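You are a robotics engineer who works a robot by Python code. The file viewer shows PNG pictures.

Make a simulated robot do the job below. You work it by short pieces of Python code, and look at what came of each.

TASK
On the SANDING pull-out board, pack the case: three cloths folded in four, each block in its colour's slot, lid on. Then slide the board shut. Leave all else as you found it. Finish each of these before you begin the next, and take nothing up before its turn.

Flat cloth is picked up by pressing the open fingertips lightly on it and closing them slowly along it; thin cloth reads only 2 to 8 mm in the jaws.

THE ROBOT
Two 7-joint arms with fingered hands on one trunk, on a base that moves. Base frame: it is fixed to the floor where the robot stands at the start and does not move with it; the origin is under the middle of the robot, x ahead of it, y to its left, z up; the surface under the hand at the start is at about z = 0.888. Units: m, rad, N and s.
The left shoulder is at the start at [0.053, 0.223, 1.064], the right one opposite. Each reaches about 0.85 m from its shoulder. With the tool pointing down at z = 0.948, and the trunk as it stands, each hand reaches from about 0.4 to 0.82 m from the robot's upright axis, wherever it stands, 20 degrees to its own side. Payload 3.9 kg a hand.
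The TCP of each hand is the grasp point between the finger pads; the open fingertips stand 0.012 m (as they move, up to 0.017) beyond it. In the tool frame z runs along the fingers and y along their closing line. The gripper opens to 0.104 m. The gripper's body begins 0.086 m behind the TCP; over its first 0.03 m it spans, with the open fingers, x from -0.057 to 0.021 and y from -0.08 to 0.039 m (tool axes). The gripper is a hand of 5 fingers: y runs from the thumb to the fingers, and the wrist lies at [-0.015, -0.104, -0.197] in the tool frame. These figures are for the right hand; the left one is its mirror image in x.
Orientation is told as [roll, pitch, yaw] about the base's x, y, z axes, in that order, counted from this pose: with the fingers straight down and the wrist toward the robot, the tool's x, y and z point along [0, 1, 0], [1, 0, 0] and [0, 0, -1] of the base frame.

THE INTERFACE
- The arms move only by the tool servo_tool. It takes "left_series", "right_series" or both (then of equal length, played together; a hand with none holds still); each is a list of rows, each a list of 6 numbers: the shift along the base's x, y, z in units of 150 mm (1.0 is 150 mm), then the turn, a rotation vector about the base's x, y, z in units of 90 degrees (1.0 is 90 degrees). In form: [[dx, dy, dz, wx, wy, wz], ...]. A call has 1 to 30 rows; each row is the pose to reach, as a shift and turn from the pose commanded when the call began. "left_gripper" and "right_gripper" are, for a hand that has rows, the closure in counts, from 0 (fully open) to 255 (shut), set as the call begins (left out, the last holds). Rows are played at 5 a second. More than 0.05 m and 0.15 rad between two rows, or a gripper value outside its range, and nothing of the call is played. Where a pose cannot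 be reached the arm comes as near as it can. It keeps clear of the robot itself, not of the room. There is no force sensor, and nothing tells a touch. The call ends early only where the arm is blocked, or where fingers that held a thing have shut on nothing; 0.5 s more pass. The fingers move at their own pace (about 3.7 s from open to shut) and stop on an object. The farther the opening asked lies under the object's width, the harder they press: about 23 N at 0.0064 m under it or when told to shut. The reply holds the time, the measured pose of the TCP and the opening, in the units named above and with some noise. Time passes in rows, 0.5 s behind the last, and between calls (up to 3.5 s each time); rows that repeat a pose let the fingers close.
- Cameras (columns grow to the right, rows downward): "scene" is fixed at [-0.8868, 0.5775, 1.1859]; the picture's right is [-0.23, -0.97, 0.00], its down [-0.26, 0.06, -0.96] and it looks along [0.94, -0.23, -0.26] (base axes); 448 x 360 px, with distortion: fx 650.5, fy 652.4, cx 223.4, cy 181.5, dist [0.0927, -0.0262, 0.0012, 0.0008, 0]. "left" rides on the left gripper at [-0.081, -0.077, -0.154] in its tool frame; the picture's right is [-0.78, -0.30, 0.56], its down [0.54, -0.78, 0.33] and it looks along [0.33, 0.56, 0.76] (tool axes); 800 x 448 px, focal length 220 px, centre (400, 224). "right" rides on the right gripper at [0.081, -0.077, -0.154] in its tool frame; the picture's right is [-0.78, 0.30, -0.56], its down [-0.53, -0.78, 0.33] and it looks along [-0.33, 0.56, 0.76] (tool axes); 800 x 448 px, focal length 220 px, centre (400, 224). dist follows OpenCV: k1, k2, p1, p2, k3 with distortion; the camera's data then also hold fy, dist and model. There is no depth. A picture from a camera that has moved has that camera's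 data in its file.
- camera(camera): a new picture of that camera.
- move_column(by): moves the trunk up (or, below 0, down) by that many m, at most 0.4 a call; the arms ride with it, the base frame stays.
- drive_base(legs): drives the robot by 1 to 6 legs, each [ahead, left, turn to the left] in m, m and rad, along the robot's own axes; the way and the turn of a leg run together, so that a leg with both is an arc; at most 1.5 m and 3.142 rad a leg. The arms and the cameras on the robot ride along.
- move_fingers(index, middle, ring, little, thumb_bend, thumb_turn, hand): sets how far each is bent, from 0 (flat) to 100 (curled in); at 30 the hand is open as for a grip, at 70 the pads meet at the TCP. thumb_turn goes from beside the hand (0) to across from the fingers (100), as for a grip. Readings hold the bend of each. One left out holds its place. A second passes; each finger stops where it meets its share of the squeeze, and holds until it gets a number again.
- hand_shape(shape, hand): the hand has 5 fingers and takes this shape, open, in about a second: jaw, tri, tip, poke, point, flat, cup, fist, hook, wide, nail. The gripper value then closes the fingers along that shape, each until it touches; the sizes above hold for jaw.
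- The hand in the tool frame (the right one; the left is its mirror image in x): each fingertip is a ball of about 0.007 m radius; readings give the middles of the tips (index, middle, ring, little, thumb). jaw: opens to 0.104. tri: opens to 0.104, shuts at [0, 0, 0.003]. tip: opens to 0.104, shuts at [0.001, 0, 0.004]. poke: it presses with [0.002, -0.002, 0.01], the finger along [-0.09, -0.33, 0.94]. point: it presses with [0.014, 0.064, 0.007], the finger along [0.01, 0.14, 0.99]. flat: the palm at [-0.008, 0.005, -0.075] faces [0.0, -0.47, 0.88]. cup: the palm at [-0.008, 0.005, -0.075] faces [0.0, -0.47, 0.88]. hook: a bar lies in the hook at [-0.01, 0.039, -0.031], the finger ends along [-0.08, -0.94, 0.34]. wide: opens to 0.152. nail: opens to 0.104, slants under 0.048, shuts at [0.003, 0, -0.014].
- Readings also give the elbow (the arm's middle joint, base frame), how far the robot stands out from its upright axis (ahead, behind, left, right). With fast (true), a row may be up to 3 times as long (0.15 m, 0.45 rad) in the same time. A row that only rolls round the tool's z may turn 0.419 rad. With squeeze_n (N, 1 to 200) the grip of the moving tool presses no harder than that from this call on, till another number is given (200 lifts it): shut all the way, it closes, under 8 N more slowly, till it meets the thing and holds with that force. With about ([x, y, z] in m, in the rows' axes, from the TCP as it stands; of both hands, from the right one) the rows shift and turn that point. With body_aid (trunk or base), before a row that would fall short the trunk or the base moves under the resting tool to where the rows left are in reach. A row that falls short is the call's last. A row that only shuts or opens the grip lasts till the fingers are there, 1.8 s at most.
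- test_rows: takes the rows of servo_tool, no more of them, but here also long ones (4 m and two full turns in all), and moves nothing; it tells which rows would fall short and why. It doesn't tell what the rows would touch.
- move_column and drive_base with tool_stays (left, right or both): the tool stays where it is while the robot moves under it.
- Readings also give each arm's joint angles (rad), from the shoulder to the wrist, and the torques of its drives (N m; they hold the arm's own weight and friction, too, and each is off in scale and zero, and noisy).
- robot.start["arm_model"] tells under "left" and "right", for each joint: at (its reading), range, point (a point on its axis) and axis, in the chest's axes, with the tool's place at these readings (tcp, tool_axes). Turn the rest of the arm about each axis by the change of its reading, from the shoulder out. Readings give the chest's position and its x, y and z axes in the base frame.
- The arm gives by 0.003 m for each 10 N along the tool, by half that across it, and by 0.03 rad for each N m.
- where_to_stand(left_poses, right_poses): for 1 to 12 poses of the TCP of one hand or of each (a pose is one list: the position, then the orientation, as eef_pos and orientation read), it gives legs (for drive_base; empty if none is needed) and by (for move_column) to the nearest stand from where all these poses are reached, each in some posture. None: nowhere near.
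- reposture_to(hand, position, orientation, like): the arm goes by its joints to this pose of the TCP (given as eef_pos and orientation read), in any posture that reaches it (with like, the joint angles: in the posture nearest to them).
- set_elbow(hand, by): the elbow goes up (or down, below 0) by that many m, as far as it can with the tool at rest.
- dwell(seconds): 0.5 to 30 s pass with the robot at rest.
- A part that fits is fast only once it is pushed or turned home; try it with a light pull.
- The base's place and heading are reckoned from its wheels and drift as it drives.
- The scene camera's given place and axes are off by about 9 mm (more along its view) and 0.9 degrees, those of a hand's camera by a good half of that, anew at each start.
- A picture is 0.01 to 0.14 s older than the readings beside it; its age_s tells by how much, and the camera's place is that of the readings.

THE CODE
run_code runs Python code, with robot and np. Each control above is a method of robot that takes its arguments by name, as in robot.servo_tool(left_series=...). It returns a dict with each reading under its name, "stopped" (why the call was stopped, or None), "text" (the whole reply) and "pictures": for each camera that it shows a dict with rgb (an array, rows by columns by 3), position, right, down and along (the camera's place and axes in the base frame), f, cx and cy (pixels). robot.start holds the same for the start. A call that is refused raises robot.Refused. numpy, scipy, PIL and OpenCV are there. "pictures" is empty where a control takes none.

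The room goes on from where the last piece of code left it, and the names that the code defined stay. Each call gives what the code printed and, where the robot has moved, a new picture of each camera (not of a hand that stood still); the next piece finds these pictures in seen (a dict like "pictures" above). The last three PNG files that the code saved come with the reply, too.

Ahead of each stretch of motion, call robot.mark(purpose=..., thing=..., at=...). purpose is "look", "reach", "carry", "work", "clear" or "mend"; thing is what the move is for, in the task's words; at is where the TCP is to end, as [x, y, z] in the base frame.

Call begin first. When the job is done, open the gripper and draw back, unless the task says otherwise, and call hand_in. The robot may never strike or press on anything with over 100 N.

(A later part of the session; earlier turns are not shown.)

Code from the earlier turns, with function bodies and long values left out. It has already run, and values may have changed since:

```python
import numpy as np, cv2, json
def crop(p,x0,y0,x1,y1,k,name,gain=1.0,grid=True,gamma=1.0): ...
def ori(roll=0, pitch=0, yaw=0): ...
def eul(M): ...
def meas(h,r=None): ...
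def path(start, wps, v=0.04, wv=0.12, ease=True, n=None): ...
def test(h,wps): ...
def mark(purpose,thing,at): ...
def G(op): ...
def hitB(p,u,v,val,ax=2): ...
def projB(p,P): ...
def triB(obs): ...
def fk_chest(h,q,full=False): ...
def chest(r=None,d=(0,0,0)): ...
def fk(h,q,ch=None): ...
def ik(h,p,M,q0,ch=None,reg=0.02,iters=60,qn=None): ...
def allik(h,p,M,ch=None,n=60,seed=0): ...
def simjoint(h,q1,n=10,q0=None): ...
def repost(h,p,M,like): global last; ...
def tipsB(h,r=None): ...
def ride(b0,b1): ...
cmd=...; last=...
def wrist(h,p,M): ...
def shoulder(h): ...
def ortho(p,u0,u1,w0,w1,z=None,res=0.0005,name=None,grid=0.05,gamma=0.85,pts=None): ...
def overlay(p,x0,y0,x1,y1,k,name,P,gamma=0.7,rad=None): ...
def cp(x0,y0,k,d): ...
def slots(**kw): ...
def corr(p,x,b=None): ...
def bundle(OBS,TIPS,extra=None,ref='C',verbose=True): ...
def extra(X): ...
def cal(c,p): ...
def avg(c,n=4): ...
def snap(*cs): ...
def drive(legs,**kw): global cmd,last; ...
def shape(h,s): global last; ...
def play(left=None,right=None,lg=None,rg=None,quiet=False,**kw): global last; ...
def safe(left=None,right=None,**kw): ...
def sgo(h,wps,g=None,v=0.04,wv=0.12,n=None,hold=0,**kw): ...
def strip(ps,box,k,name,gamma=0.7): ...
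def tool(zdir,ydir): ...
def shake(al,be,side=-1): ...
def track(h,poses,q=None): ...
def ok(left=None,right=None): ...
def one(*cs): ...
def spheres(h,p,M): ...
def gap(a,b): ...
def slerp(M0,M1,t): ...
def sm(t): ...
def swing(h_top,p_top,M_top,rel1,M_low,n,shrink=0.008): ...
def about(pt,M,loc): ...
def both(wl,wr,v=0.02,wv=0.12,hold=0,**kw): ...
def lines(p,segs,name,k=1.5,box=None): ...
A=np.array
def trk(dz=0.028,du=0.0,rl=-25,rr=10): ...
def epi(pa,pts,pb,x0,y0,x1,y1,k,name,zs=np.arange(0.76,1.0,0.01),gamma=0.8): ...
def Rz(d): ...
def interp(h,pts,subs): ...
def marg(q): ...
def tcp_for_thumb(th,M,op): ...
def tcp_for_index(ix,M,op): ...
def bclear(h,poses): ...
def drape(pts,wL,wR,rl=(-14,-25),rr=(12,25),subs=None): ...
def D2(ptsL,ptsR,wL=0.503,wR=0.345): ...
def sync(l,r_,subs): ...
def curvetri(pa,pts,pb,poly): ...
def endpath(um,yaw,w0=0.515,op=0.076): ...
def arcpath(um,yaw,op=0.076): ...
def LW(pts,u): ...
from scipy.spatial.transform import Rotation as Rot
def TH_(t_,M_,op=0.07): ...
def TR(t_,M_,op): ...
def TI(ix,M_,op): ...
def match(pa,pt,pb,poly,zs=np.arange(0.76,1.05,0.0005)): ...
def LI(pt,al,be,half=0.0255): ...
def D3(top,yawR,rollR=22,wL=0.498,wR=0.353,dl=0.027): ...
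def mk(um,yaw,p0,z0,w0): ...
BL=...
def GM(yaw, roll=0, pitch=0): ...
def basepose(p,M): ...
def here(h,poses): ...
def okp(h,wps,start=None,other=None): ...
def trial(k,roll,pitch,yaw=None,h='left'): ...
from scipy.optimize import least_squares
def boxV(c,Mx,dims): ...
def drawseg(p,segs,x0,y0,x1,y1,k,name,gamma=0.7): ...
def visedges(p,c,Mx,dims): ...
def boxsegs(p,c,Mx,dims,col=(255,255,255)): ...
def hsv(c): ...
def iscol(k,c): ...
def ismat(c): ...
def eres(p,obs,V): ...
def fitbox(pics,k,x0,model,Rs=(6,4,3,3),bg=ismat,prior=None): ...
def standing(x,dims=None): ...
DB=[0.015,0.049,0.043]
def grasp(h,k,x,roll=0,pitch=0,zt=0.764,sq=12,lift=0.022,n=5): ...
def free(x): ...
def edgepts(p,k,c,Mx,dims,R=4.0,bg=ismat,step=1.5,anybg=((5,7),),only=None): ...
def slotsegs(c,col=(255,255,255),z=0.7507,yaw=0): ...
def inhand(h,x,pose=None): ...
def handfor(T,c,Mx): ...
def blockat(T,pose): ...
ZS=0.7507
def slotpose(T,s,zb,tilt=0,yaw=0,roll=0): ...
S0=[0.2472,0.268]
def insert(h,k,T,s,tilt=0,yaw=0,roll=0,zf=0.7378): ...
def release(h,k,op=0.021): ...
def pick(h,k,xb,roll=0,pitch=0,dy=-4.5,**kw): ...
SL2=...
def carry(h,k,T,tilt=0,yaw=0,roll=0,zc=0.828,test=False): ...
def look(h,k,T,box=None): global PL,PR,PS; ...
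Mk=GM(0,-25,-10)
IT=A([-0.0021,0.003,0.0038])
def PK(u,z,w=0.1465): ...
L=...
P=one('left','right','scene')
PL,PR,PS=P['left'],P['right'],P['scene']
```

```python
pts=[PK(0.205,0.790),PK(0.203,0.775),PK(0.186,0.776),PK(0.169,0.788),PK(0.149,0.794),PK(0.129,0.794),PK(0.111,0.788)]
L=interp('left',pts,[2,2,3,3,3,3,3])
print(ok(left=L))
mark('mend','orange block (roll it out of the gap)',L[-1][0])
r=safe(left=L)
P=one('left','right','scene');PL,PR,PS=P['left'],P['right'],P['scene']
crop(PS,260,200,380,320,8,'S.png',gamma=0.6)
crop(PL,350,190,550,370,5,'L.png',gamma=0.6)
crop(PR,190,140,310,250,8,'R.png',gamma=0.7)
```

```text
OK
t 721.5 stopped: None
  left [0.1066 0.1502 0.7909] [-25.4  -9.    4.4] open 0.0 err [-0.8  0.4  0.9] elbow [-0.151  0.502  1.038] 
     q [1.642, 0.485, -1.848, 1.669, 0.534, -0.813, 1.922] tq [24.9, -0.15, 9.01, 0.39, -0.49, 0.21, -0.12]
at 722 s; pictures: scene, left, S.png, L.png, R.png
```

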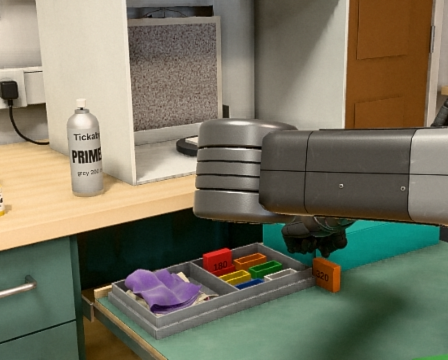

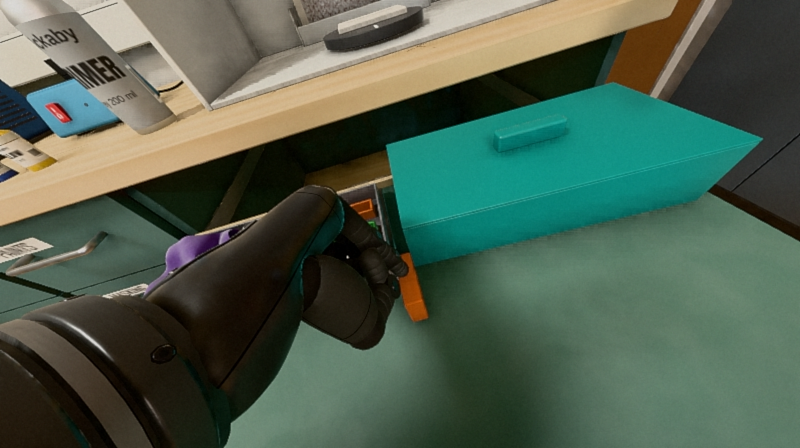

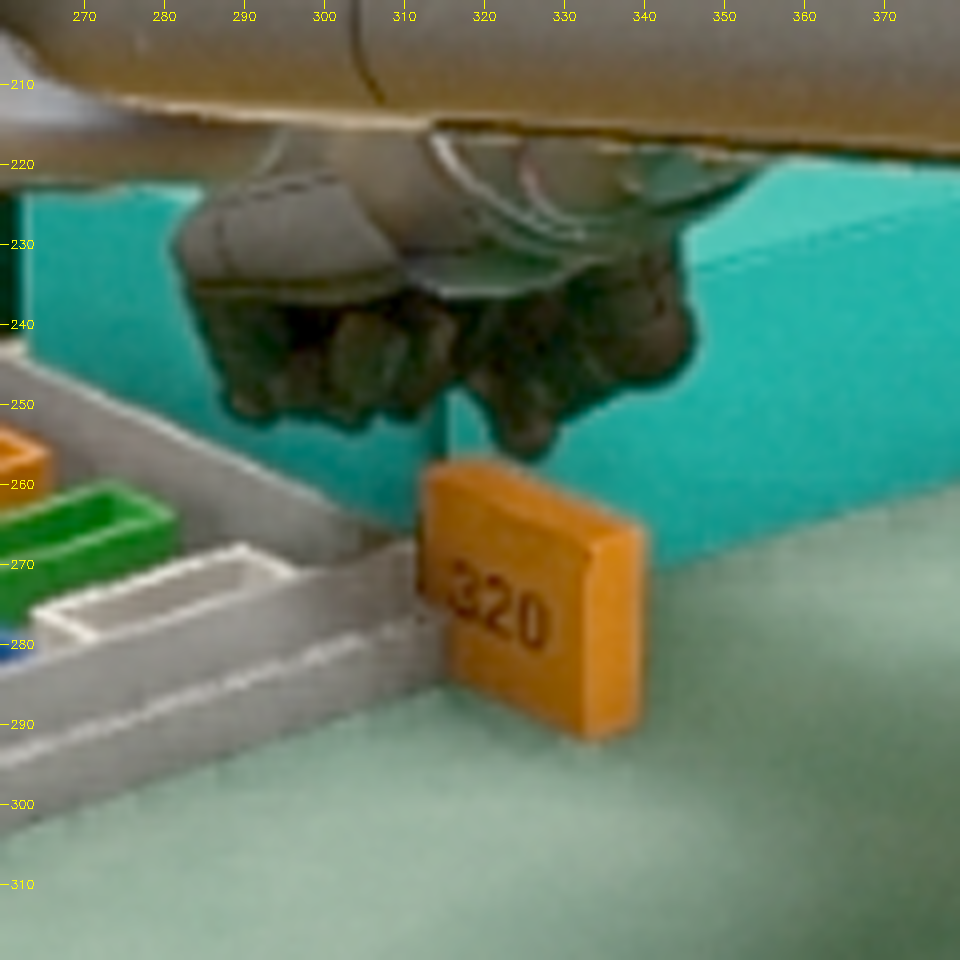

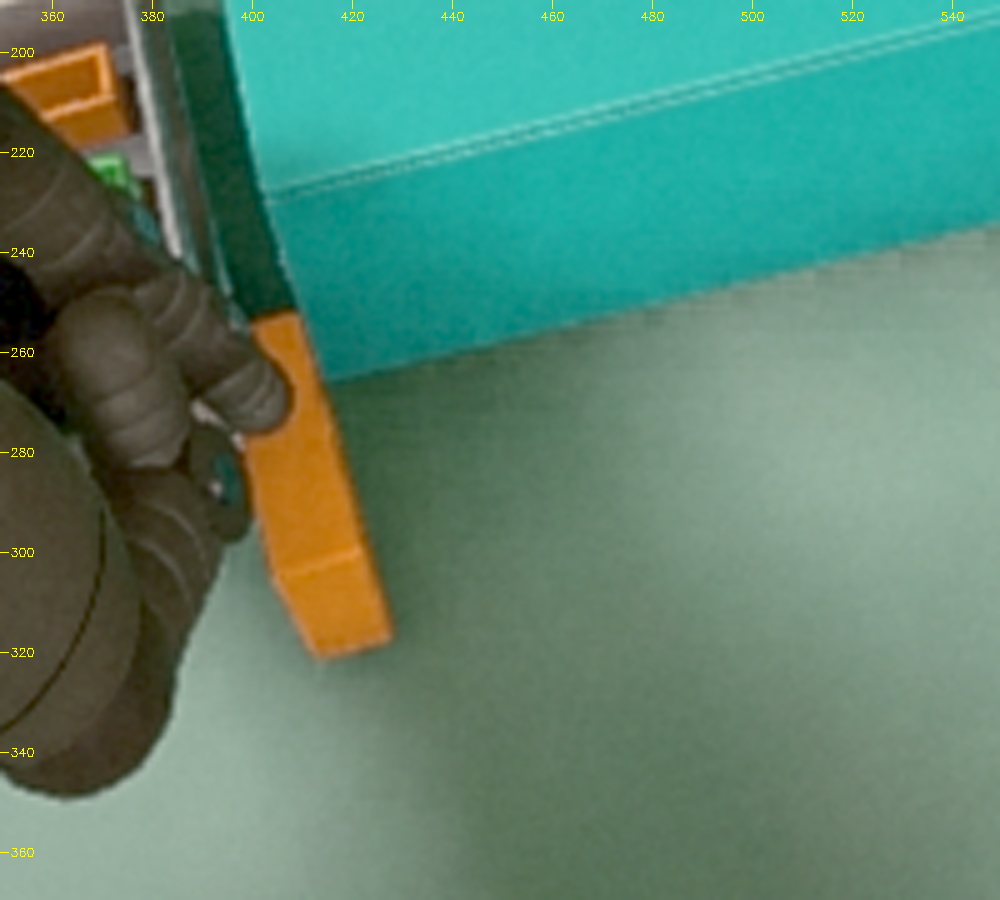

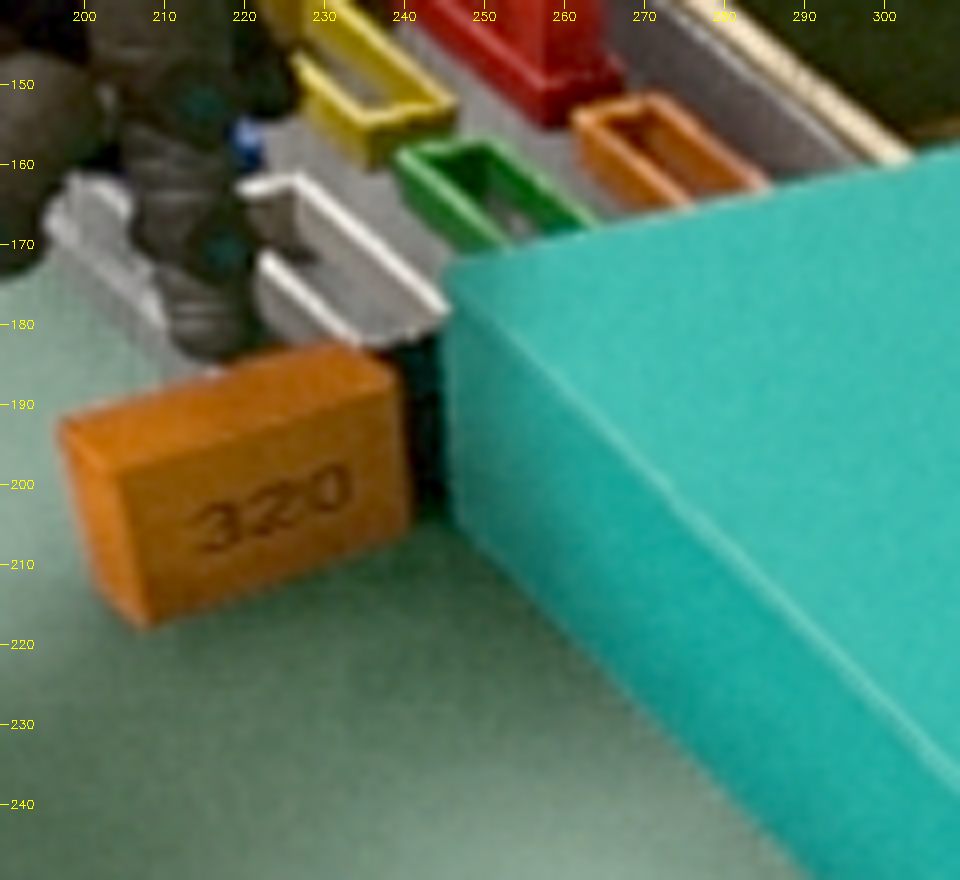

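```python
xo,n,e,O=fitbox([PL,PR],'orange',[0.108,0.143,-90],standing);print(xo,n,e)
Mo=GM(xo[2]-4.5,12,-5)
mark('mend','orange block',[xo[0],xo[1],0.768])
r=sgo('left',[(A([0.10,0.152,0.815]),GM(-8,-22,-10)),(A([xo[0]-0.005,xo[1],0.835]),Mo)],v=0.02,wv=0.14)
shape('left','tri')
r=safe(left=interp('left',[(A([xo[0]-0.002,xo[1],0.822]),Mo),(A([xo[0]-0.002,xo[1],0.803]),Mo)],[4,4]),lg=G(0.04))
P=one('left','scene');PL,PS=P['left'],P['scene']
xo,n,e,O=fitbox([PL],'orange',xo,standing);print(xo,n,e,sorted(set((a,b) for a,b,q in O[0])))
drawseg(PL,boxsegs(PL,*standing(xo)),340,200,480,330,7,'L.png',gamma=0.6)
crop(PS,260,180,380,320,6,'S.png',gamma=0.6)
```

```text
[  0.1101   0.1461 -90.2891] 115 0.39
t 724.7 stopped: None
  left [0.1049 0.1463 0.8345] [ 11.9  -4.7 -96. ] open 0.0 err [-0.2  0.2 -0.5] elbow [-0.139  0.415  1.161] 
     q [2.063, 0.187, -2.449, 1.159, 0.051, 0.691, 1.415] tq [28.12, -0.32, 6.4, -5.18, 0.54, -0.03, -0.03]
left tri 0.0964 [33.0, 33.0, 95.0, 96.0, 33.0, 98.0] [[-0.0082, 0.0541, 0.0044], [0.0096, 0.0554, 0.0045], [0.0253, -0.0066, -0.0553], [0.0369, -0.008, -0.0625], [-0.0002, -0.057, 0.0034]]
t 727.8 stopped: None
  left [0.1077 0.1464 0.8032] [ 11.9  -4.7 -95.9] open 0.0397 err [-0.4  0.2  0.2] elbow [-0.132  0.433  1.115] 
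     q [1.906, 0.253, -2.241, 1.115, -0.276, 0.684, 1.564] tq [28.25, -0.58, 7.35, -3.85, 0.56, -0.11, -0.05]
[  0.1065   0.1421 -90.2196] 73 0.15 [(0, 2), (0, 4), (3, 7), (4, 5), (5, 7)]
at 728 s; pictures: scene, left, L.png, S.png
```

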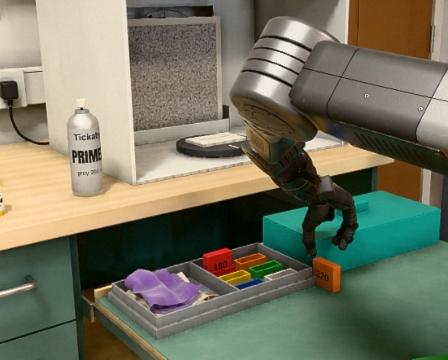

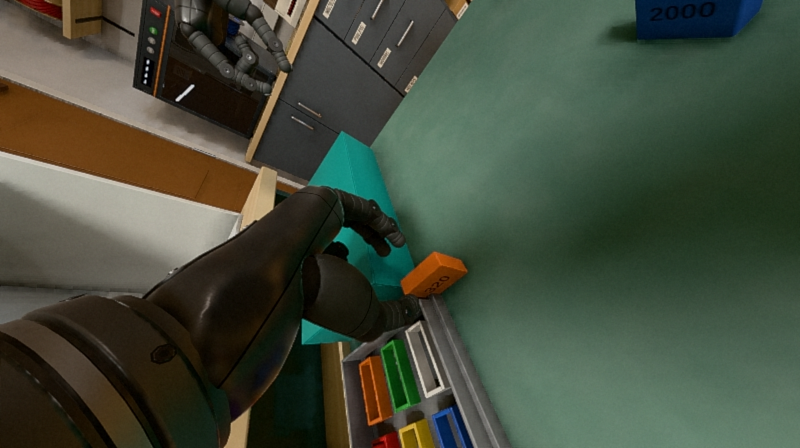

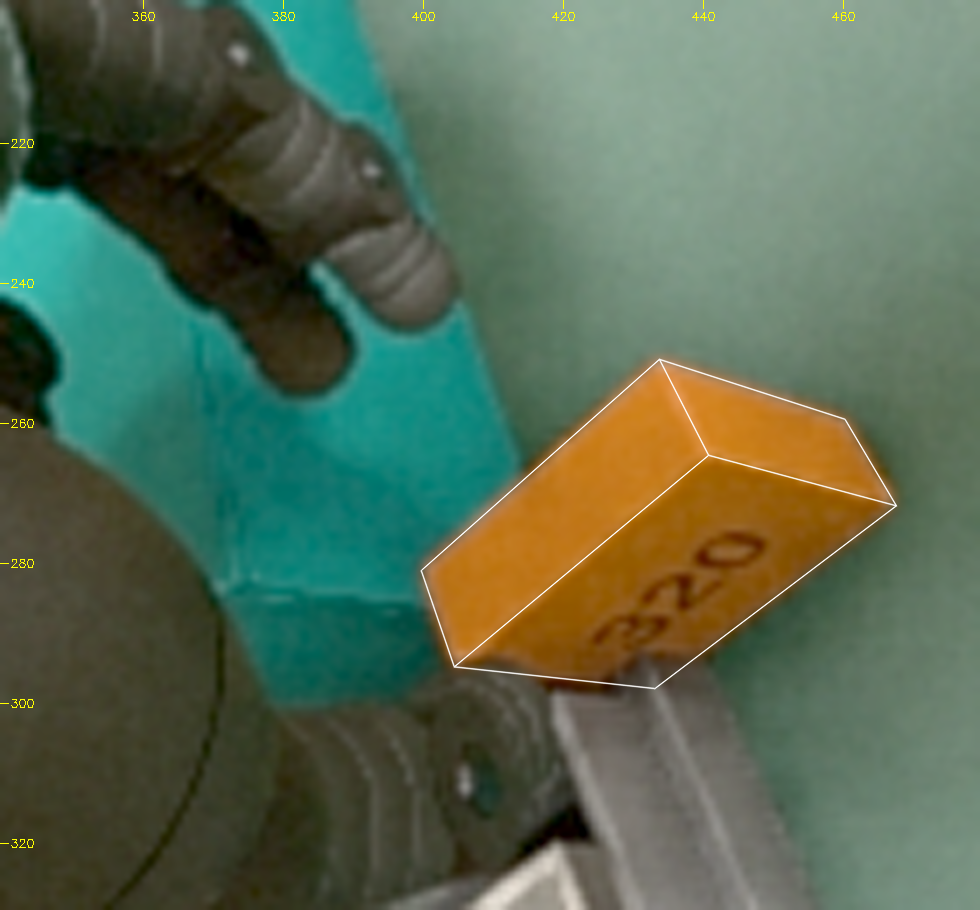

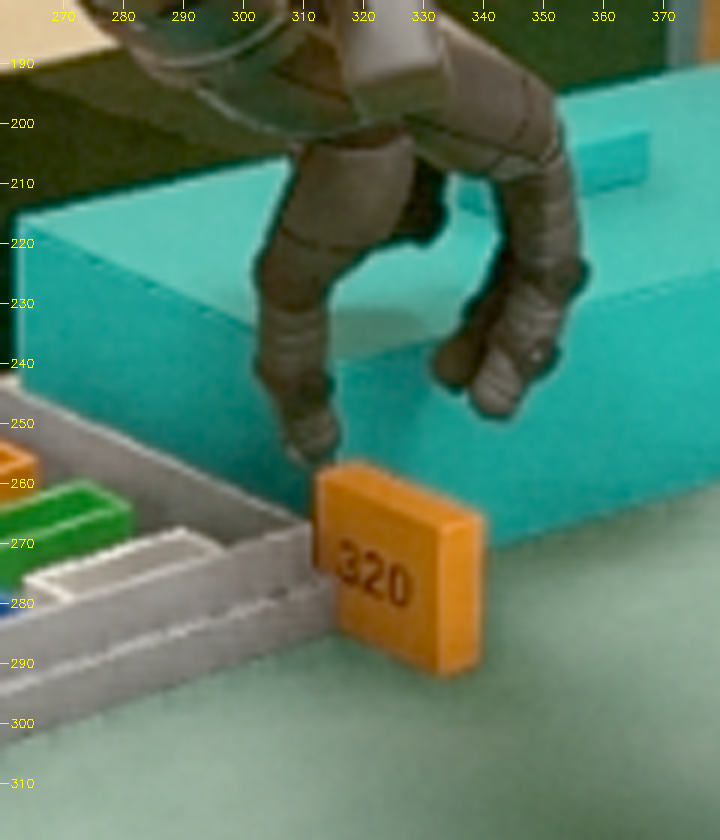

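```python
x1,P1=pick('left','orange',[0.1065,0.144,xo[2]],12,-5)
T=inhand('left',x1);print(T[0],eul(slotpose(T,S0,ZS)[1]))
```

```text
t 731.8 stopped: None
  left [0.1044 0.1437 0.7899] [ 11.9  -4.8 -95.9] open 0.0124 err [-1.   0.1  0.3] elbow [-0.131  0.432  1.107] 
     q [1.883, 0.25, -2.239, 1.121, -0.283, 0.661, 1.557] tq [28.73, -0.73, 7.37, -3.75, 0.56, -0.08, 0.04]
[[-0.0087, 0.0128, 0.0032], [0.0091, 0.0111, 0.0036], [0.0249, -0.0053, -0.0649], [0.0368, -0.0068, -0.0695], [-0.0009, -0.0127, 0.0032]]
lifted [  0.1078   0.1399   0.7736  -1.14    -0.4189 -91.7043] 77 0.43 [(0, 2), (0, 4), (3, 7), (4, 5), (5, 7)]
[0.0003 0.002  0.017 ] [13.0269 -4.3106 -4.2929]
at 732 s; pictures: scene, left, L.png
```

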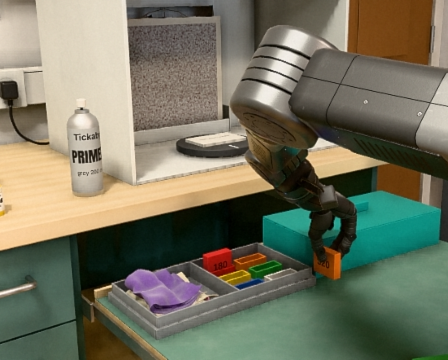

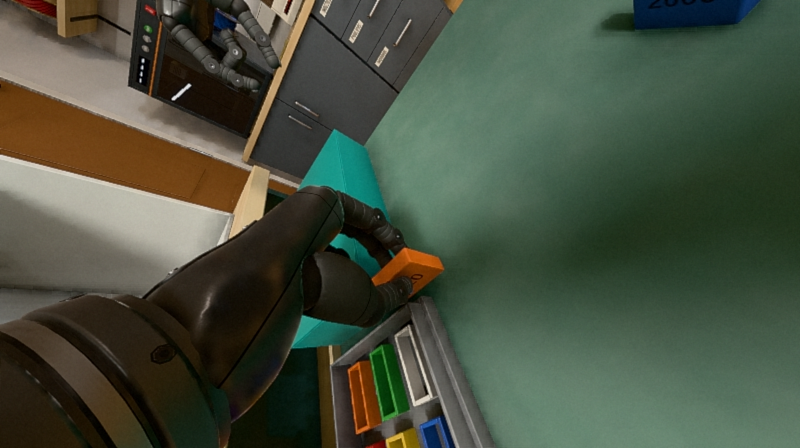

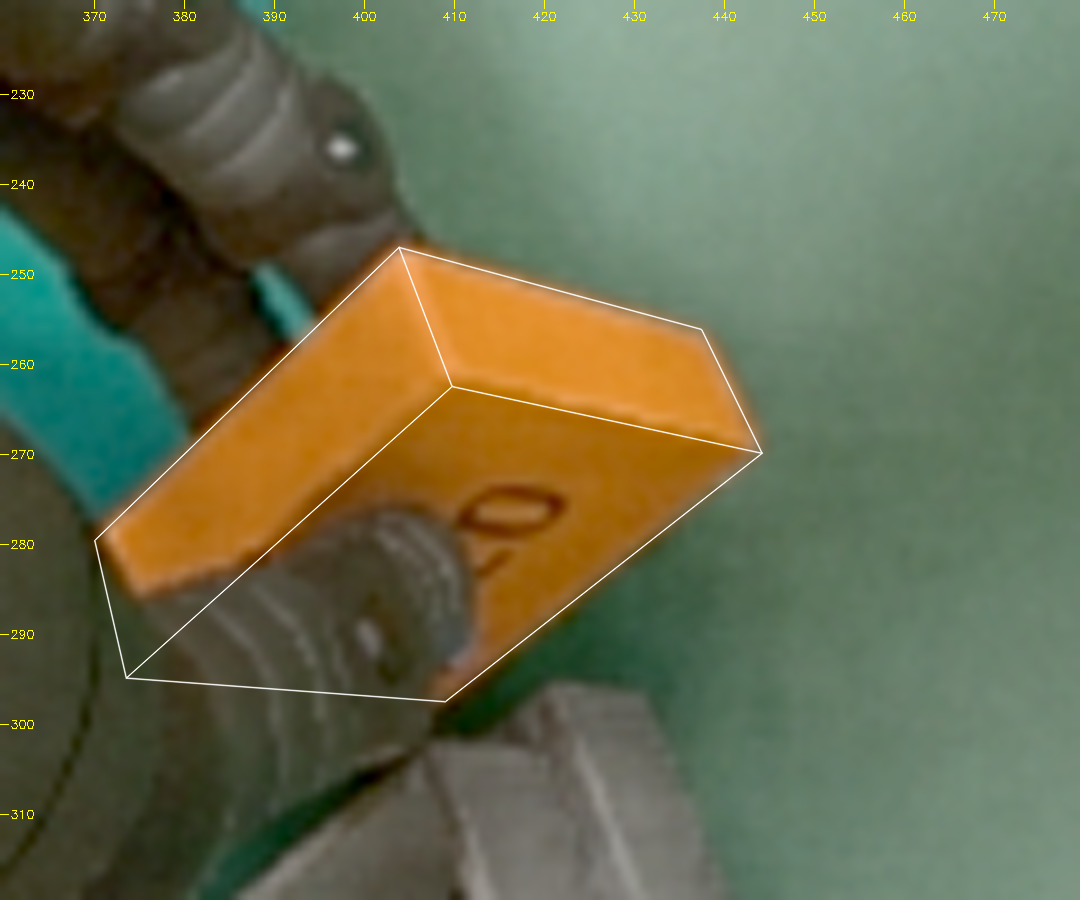

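```python
def fitbox(pics,k,x0,model,Rs=(6,4,3,3),bg=ismat,prior=None,**kw):
    x=A(x0,float)
    for R in Rs:
        O=[edgepts(p,k,*model(x),R=R,bg=bg,**kw) for p in pics]
        f=lambda x:np.concatenate([eres(p,o,boxV(*model(x))) for p,o in zip(pics,O) if o]+([prior(x)] if prior else []))
        s=least_squares(f,x,loss='soft_l1',f_scale=0.3,x_scale='jac');x=s.x
    return x,sum(map(len,O)),round(float(np.sqrt(np.mean(s.fun**2))),2),O
def fithand(P1,k,x0,pitch,z=0.7755):
    x1,n,e,O=fitbox([P1],k,x0,free,Rs=(5,4,3,3),prior=lambda x:A([(x[2]-z)/0.001,x[3]/3,(x[4]-0.6*pitch)/10]),only=[(0,2),(0,4),(4,5),(5,7)])
    print('lifted',np.round(x1,4),n,e,sorted(set((a,b) for a,b,q in O[0])))
    drawseg(P1,boxsegs(P1,*free(x1)),360,220,480,320,9,'L.png',gamma=0.6);return x1
x1=fithand(P1,'orange',x1,-5)
T=inhand('left',x1);print(T[0],eul(slotpose(T,S0,ZS)[1]))
OBS={'lid':(A([0.213,-0.018,0.768]),Rz(-2.7),A([0.156,0.308,0.072])),'knob':(A([0.21,-0.018,0.81]),Rz(-2.7),A([0.014,0.074,0.02])),
     'case':(A([0.204,0.305,0.7475]),np.eye(3),A([0.156,0.304,0.031])),'pile':(A([0.204,0.39,0.775]),np.eye(3),A([0.13,0.12,0.04])),
     'top':(A([0.593,0.2,0.8675]),np.eye(3),A([0.6,2,0.029])),'red':(A([*SL2['red'],0.7585]),np.eye(3),A(DB))}
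for k in('yellow','green','blue','white'): OBS[k]=(A([*BL[k][0],0.7535]),Rz(BL[k][1]),A(DB))
def bdist(X,ob):
    c,Mx,d=ob;q=np.abs((X-c)@Mx)-d/2
    return np.linalg.norm(np.maximum(q,0),axis=1)+np.minimum(q.max(1),0)
def clear(h,poses,T=None,skip=()):
    out={}
    gr=A([[i,j,l] for i in(-1,1) for j in(-1,-.5,0,.5,1) for l in(-1,0,1)],float)*A(DB)/2
    dense=[(a[0]+(b[0]-a[0])*t,slerp(a[1],b[1],t)) for a,b in zip(poses,poses[1:]) for t in(0,.25,.5,.75)]+[poses[-1]]
    for p,M in dense:
        C,R_=spheres(h,p,M)
        if T is not None: C=np.vstack([C,p+M@T[0]+gr@(M@T[1]).T]);R_=np.r_[R_,np.zeros(len(gr))]
        for k,ob in OBS.items():
            if k not in skip: out[k]=min(out.get(k,9),(bdist(C,ob)-R_).min())
    return {k:round(float(v),3) for k,v in out.items() if v<0.03}
def carrypath(h,k,T,tilt=0,zc=0.828,pre=None):
    s=SL2[k];hv=slotpose(T,s,ZS+0.006,tilt);p0,M0=cmd[h]
    wps=pre or [(A([p0[0]+0.012,p0[1],zc-0.006]),slerp(M0,hv[1],0.04))]
    wps+=[(A([min(0.09,hv[0][0]-0.075),hv[0][1],zc]),slerp(M0,hv[1],0.9)),(A([hv[0][0]-0.04,hv[0][1],zc-0.002]),hv[1]),(hv[0]+A([-0.008,0,0.018]),hv[1]),hv]
    ps=path(cmd[h],wps,0.036,0.14);return ps+[ps[-1]]
ps=carrypath('left','orange',T,-1,pre=[(cmd['left'][0]+A([-0.012,0.01,0.03]),cmd['left'][1])])
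print(len(ps),clear('left',[cmd['left']]+ps[:-5],T),clear('left',ps[-5:],T,skip=('case',)),ok(left=ps+[slotpose(T,SL2['orange'],0.7378)]))
```

```text
lifted [  0.1069   0.1412   0.7755  -0.2243  -1.3899 -91.0402] 76 0.19 [(0, 2), (0, 4), (4, 5), (5, 7)]
[-0.0003  0.001   0.0148] [12.0232 -3.409  -4.8778]
18 {'lid': 0.01, 'case': 0.002} {'top': -0.001, 'red': 0.02} left hand would fall short: row 10, 11, 12, 13, 14, 15, 16, 17, 18, 19 (row 10: joint 5, 7 at its end (1 is at the shoulder); short by 0.003 m and 0.157 rad; another posture of the arm reaches the last pose; with body_aid the robo
at 732 s; pictures: scene, L.png
```

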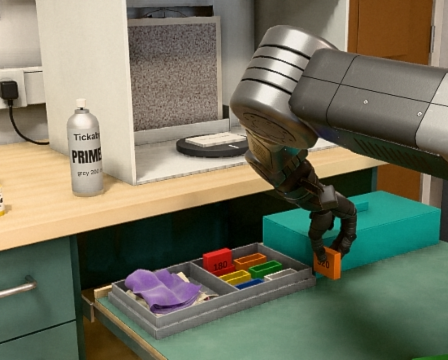

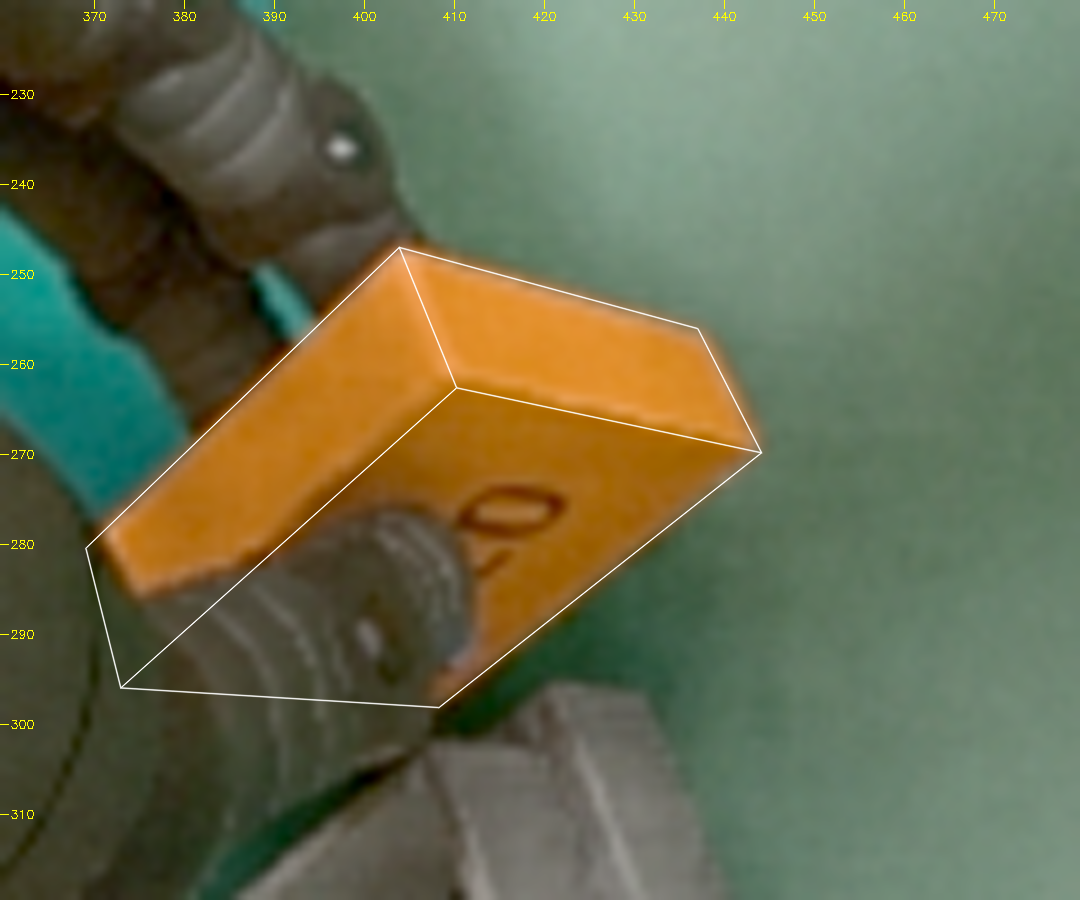

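```python
hv=slotpose(T,SL2['orange'],ZS+0.006,-2);p0,M0=cmd['left']
best=None
for rl,pt in [(-5,-8),(-15,-10),(-22,-10),(0,-20),(-10,-25),(0,8)]:
    wps=[(p0+A([-0.008,0.008,0.03]),M0),(A([0.10,0.185,0.83]),GM(-45,rl*0.6,pt)),(A([0.13,0.198,0.83]),GM(-12,rl,pt)),(A([hv[0][0]-0.04,hv[0][1],0.826]),hv[1]),(hv[0]+A([-0.008,0,0.018]),hv[1]),hv]
    ps=path(cmd['left'],wps,0.036,0.14)
    res=ok(left=ps+[slotpose(T,SL2['orange'],0.7378,-1)])
    print(rl,pt,len(ps),clear('left',[cmd['left']]+ps[:-4],T),res[:130])
    if res=='OK' and best is None: best=ps
```

```text
-5 -8 17 {'lid': 0.01, 'case': 0.003} left hand would fall short: row 11, 12, 13, 14, 15, 16, 17, 18 (row 11: joint 5, 7 at its end (1 is at the shoulder); short by 0.0
-15 -10 18 {'lid': 0.01, 'case': 0.003} OK
-22 -10 20 {'lid': 0.01, 'case': 0.003} OK
0 -20 17 {'lid': 0.01, 'case': 0.003} OK
-10 -25 19 {'lid': 0.01, 'case': 0.003} OK
0 8 17 {'lid': 0.01, 'case': 0.003} left hand would fall short: row 11, 12, 13, 14, 15, 16, 17, 18 (row 11: joint 5, 7 at its end (1 is at the shoulder); short by 0.0
at 732 s; pictures: scene
```

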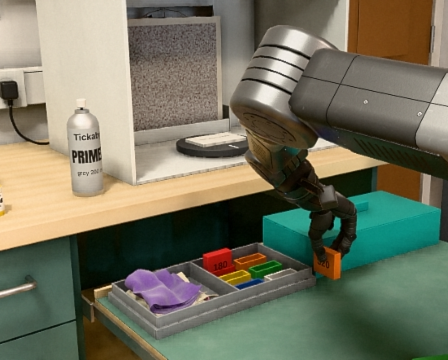

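```python
rl,pt=-10,-20
wps=[(p0+A([-0.008,0.008,0.03]),M0),(A([0.10,0.185,0.83]),GM(-45,rl*0.6,pt)),(A([0.13,0.198,0.83]),GM(-12,rl,pt)),(A([hv[0][0]-0.04,hv[0][1],0.826]),hv[1]),(hv[0]+A([-0.008,0,0.018]),hv[1]),hv]
ps=path(cmd['left'],wps,0.036,0.13);ps+=[ps[-1]]
print(clear('left',ps[2:-5],T))
mark('carry','orange block',hv[0])
r=safe(left=ps);look('left','orange',T)
```

```text
{'lid': 0.02, 'case': 0.021}
t 736.0 stopped: None
  left [0.2433 0.1957 0.7929] [12.1 -5.2 -5. ] open 0.0124 err [-0.5 -0.6  0.3] elbow [-0.123  0.347  1.065] 
     q [1.745, -0.007, -2.082, 0.728, 1.234, -0.838, 0.915] tq [31.7, -0.19, 4.71, -3.33, -0.53, 0.3, 0.06]
at 736 s; pictures: scene, left, L.png, S.png
```

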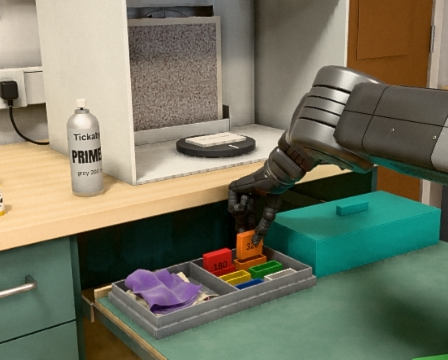

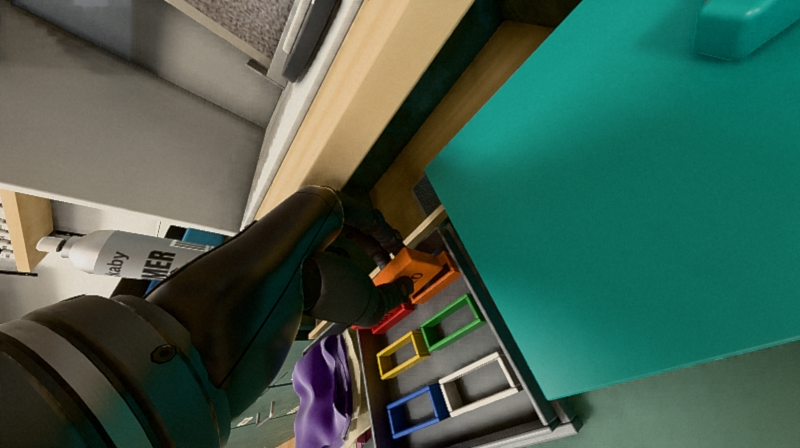

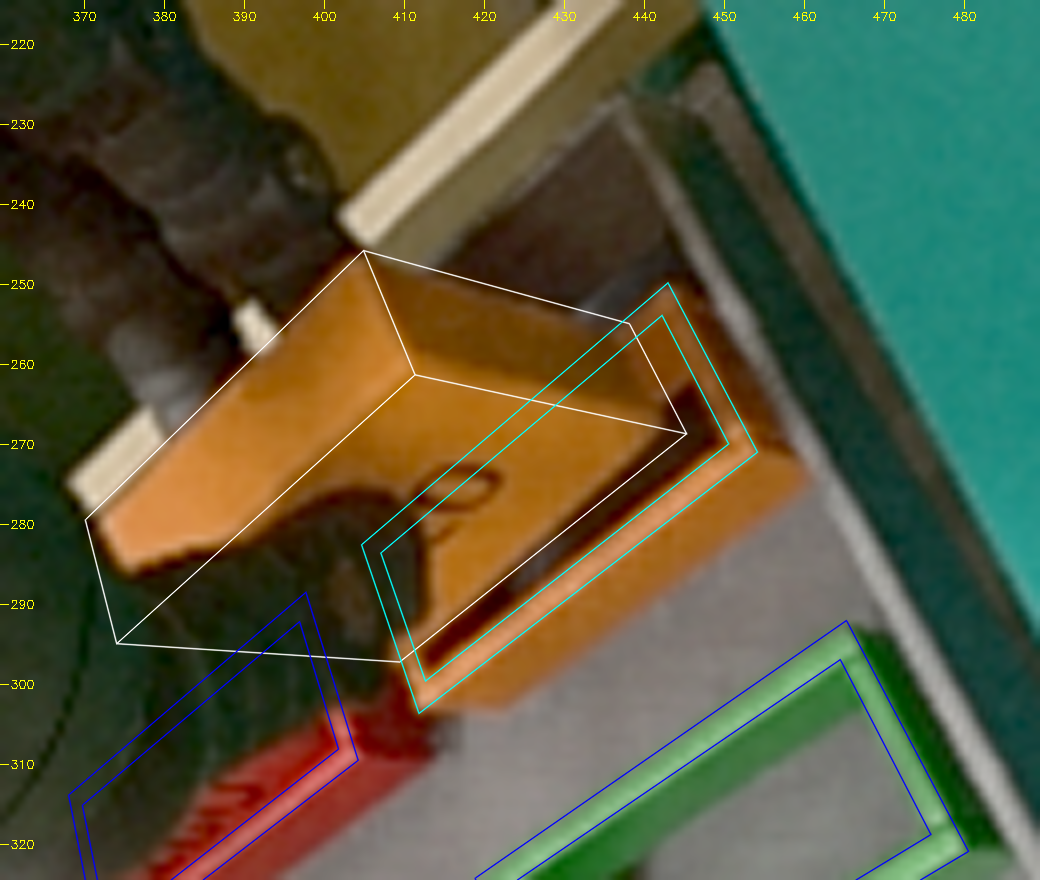

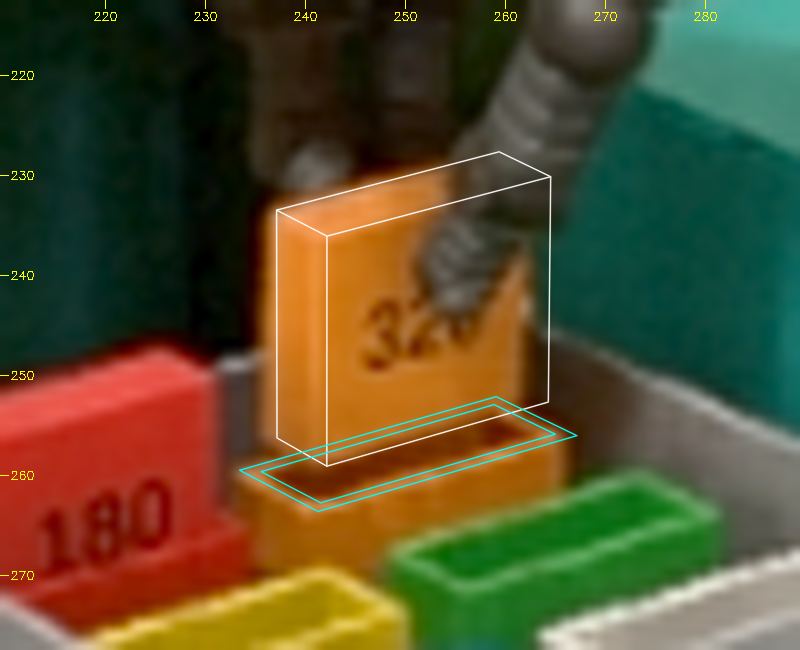

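```python
P=one('left','scene');PL,PS=P['left'],P['scene']
def refit(k,T,Pq,pts=()):
    c,Mx,_=blockat(T,meas('left'));x0=np.r_[c,Rot.from_matrix(Mx).as_euler('xyz',degrees=True)]
    def pr(x):
        V=boxV(*free(x));out=[(x[2]-x0[2])/0.0007,(x[3]-x0[3])/3,(x[4]-x0[4])/3]
        for i,q in pts: out+=list(3*(projB(Pq,V[i])[0]-q))
        return A(out)
    x,n,e,O=fitbox([Pq],k,x0,free,Rs=(3.5,2.5,2.5),bg=lambda c:max(c)<70 or hsv(c)[1]<0.45,prior=pr,only=[(0,2),(4,5),(5,7)])
    print(np.round(x0,4),np.round(x,4),n,e,[(ab,sum((a,b)==ab for a,b,q in O[0])) for ab in[(0,2),(4,5),(5,7)]]);return x
x2=refit('orange',T,PL)
drawseg(PL,boxsegs(PL,*free(x2))+slotsegs(SL2['orange'],(0,255,255)),390,235,470,315,12,'L.png',gamma=0.6)
crop(PL,390,235,470,315,12,'L0.png',gamma=0.6)
drawseg(PS,boxsegs(PS,*free(x2))+slotsegs(SL2['orange'],(0,255,255)),220,220,280,275,14,'S.png',gamma=0.7)
```

```text
[ 0.2459  0.1982  0.7785 -0.0878 -1.804  -0.1006] [ 0.2459  0.2003  0.7785  2.2615 -3.9031  4.1435] 69 0.4 [((0, 2), 26), ((4, 5), 13), ((5, 7), 30)]
at 736 s; pictures: L.png, L0.png, S.png
```

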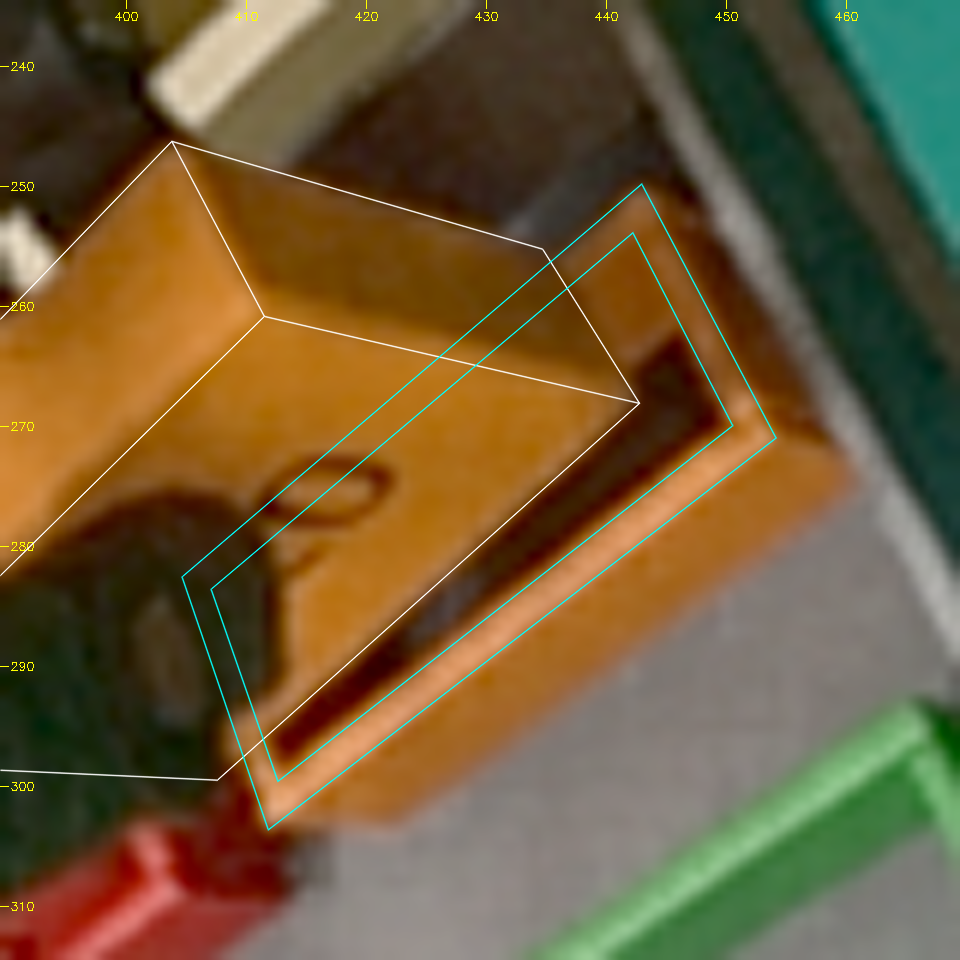

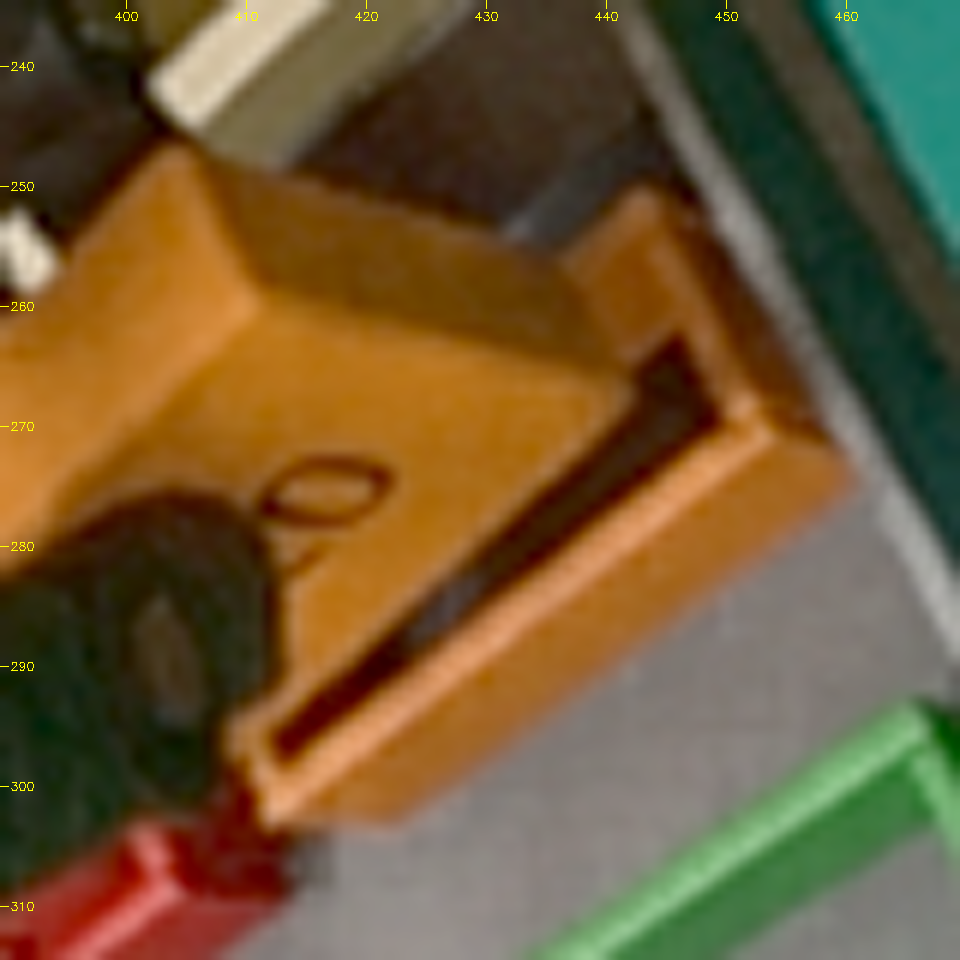

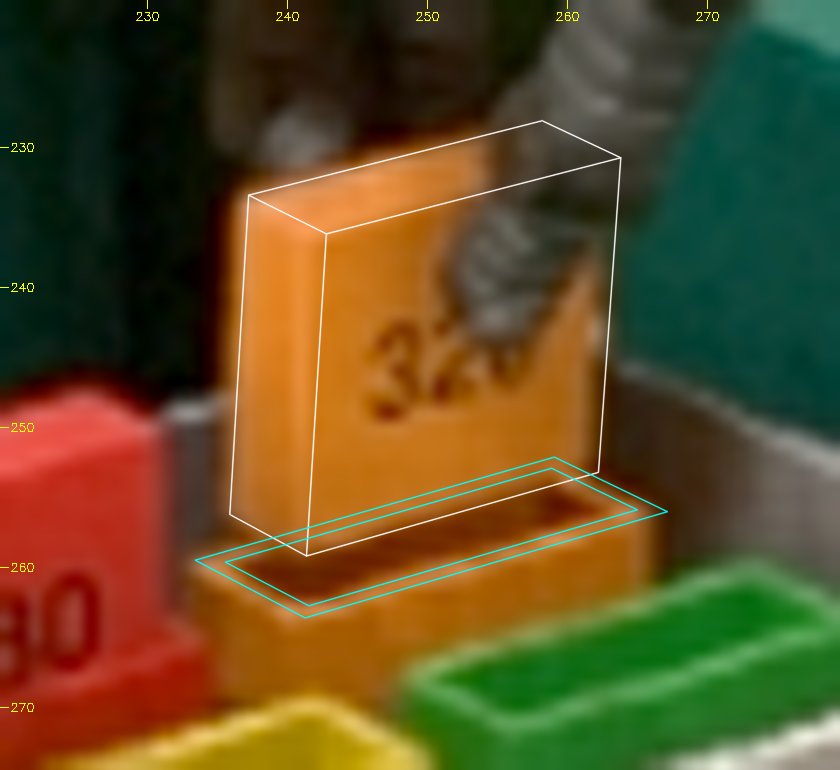

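```python
print(last['left_fingertips'])
P=one('left','right','scene');PL,PR,PS=P['left'],P['right'],P['scene']
b0=blockat(T,meas('left'))
drawseg(PR,boxsegs(PR,*free(x2))+boxsegs(PR,*b0,col=(0,0,255))+boxsegs(PR,*OBS['red'],col=(0,255,0))+slotsegs(SL2['orange'],(0,255,255)),230,115,310,185,14,'R.png',gamma=0.6)
crop(PR,230,115,310,185,14,'R0.png',gamma=0.6)
```

```text
[[-0.0081, 0.0126, 0.0039], [0.0092, 0.0115, 0.0026], [0.0249, -0.0053, -0.0649], [0.0368, -0.0068, -0.0695], [-0.0007, -0.0133, 0.0029]]
at 736 s; pictures: R.png, R0.png
```

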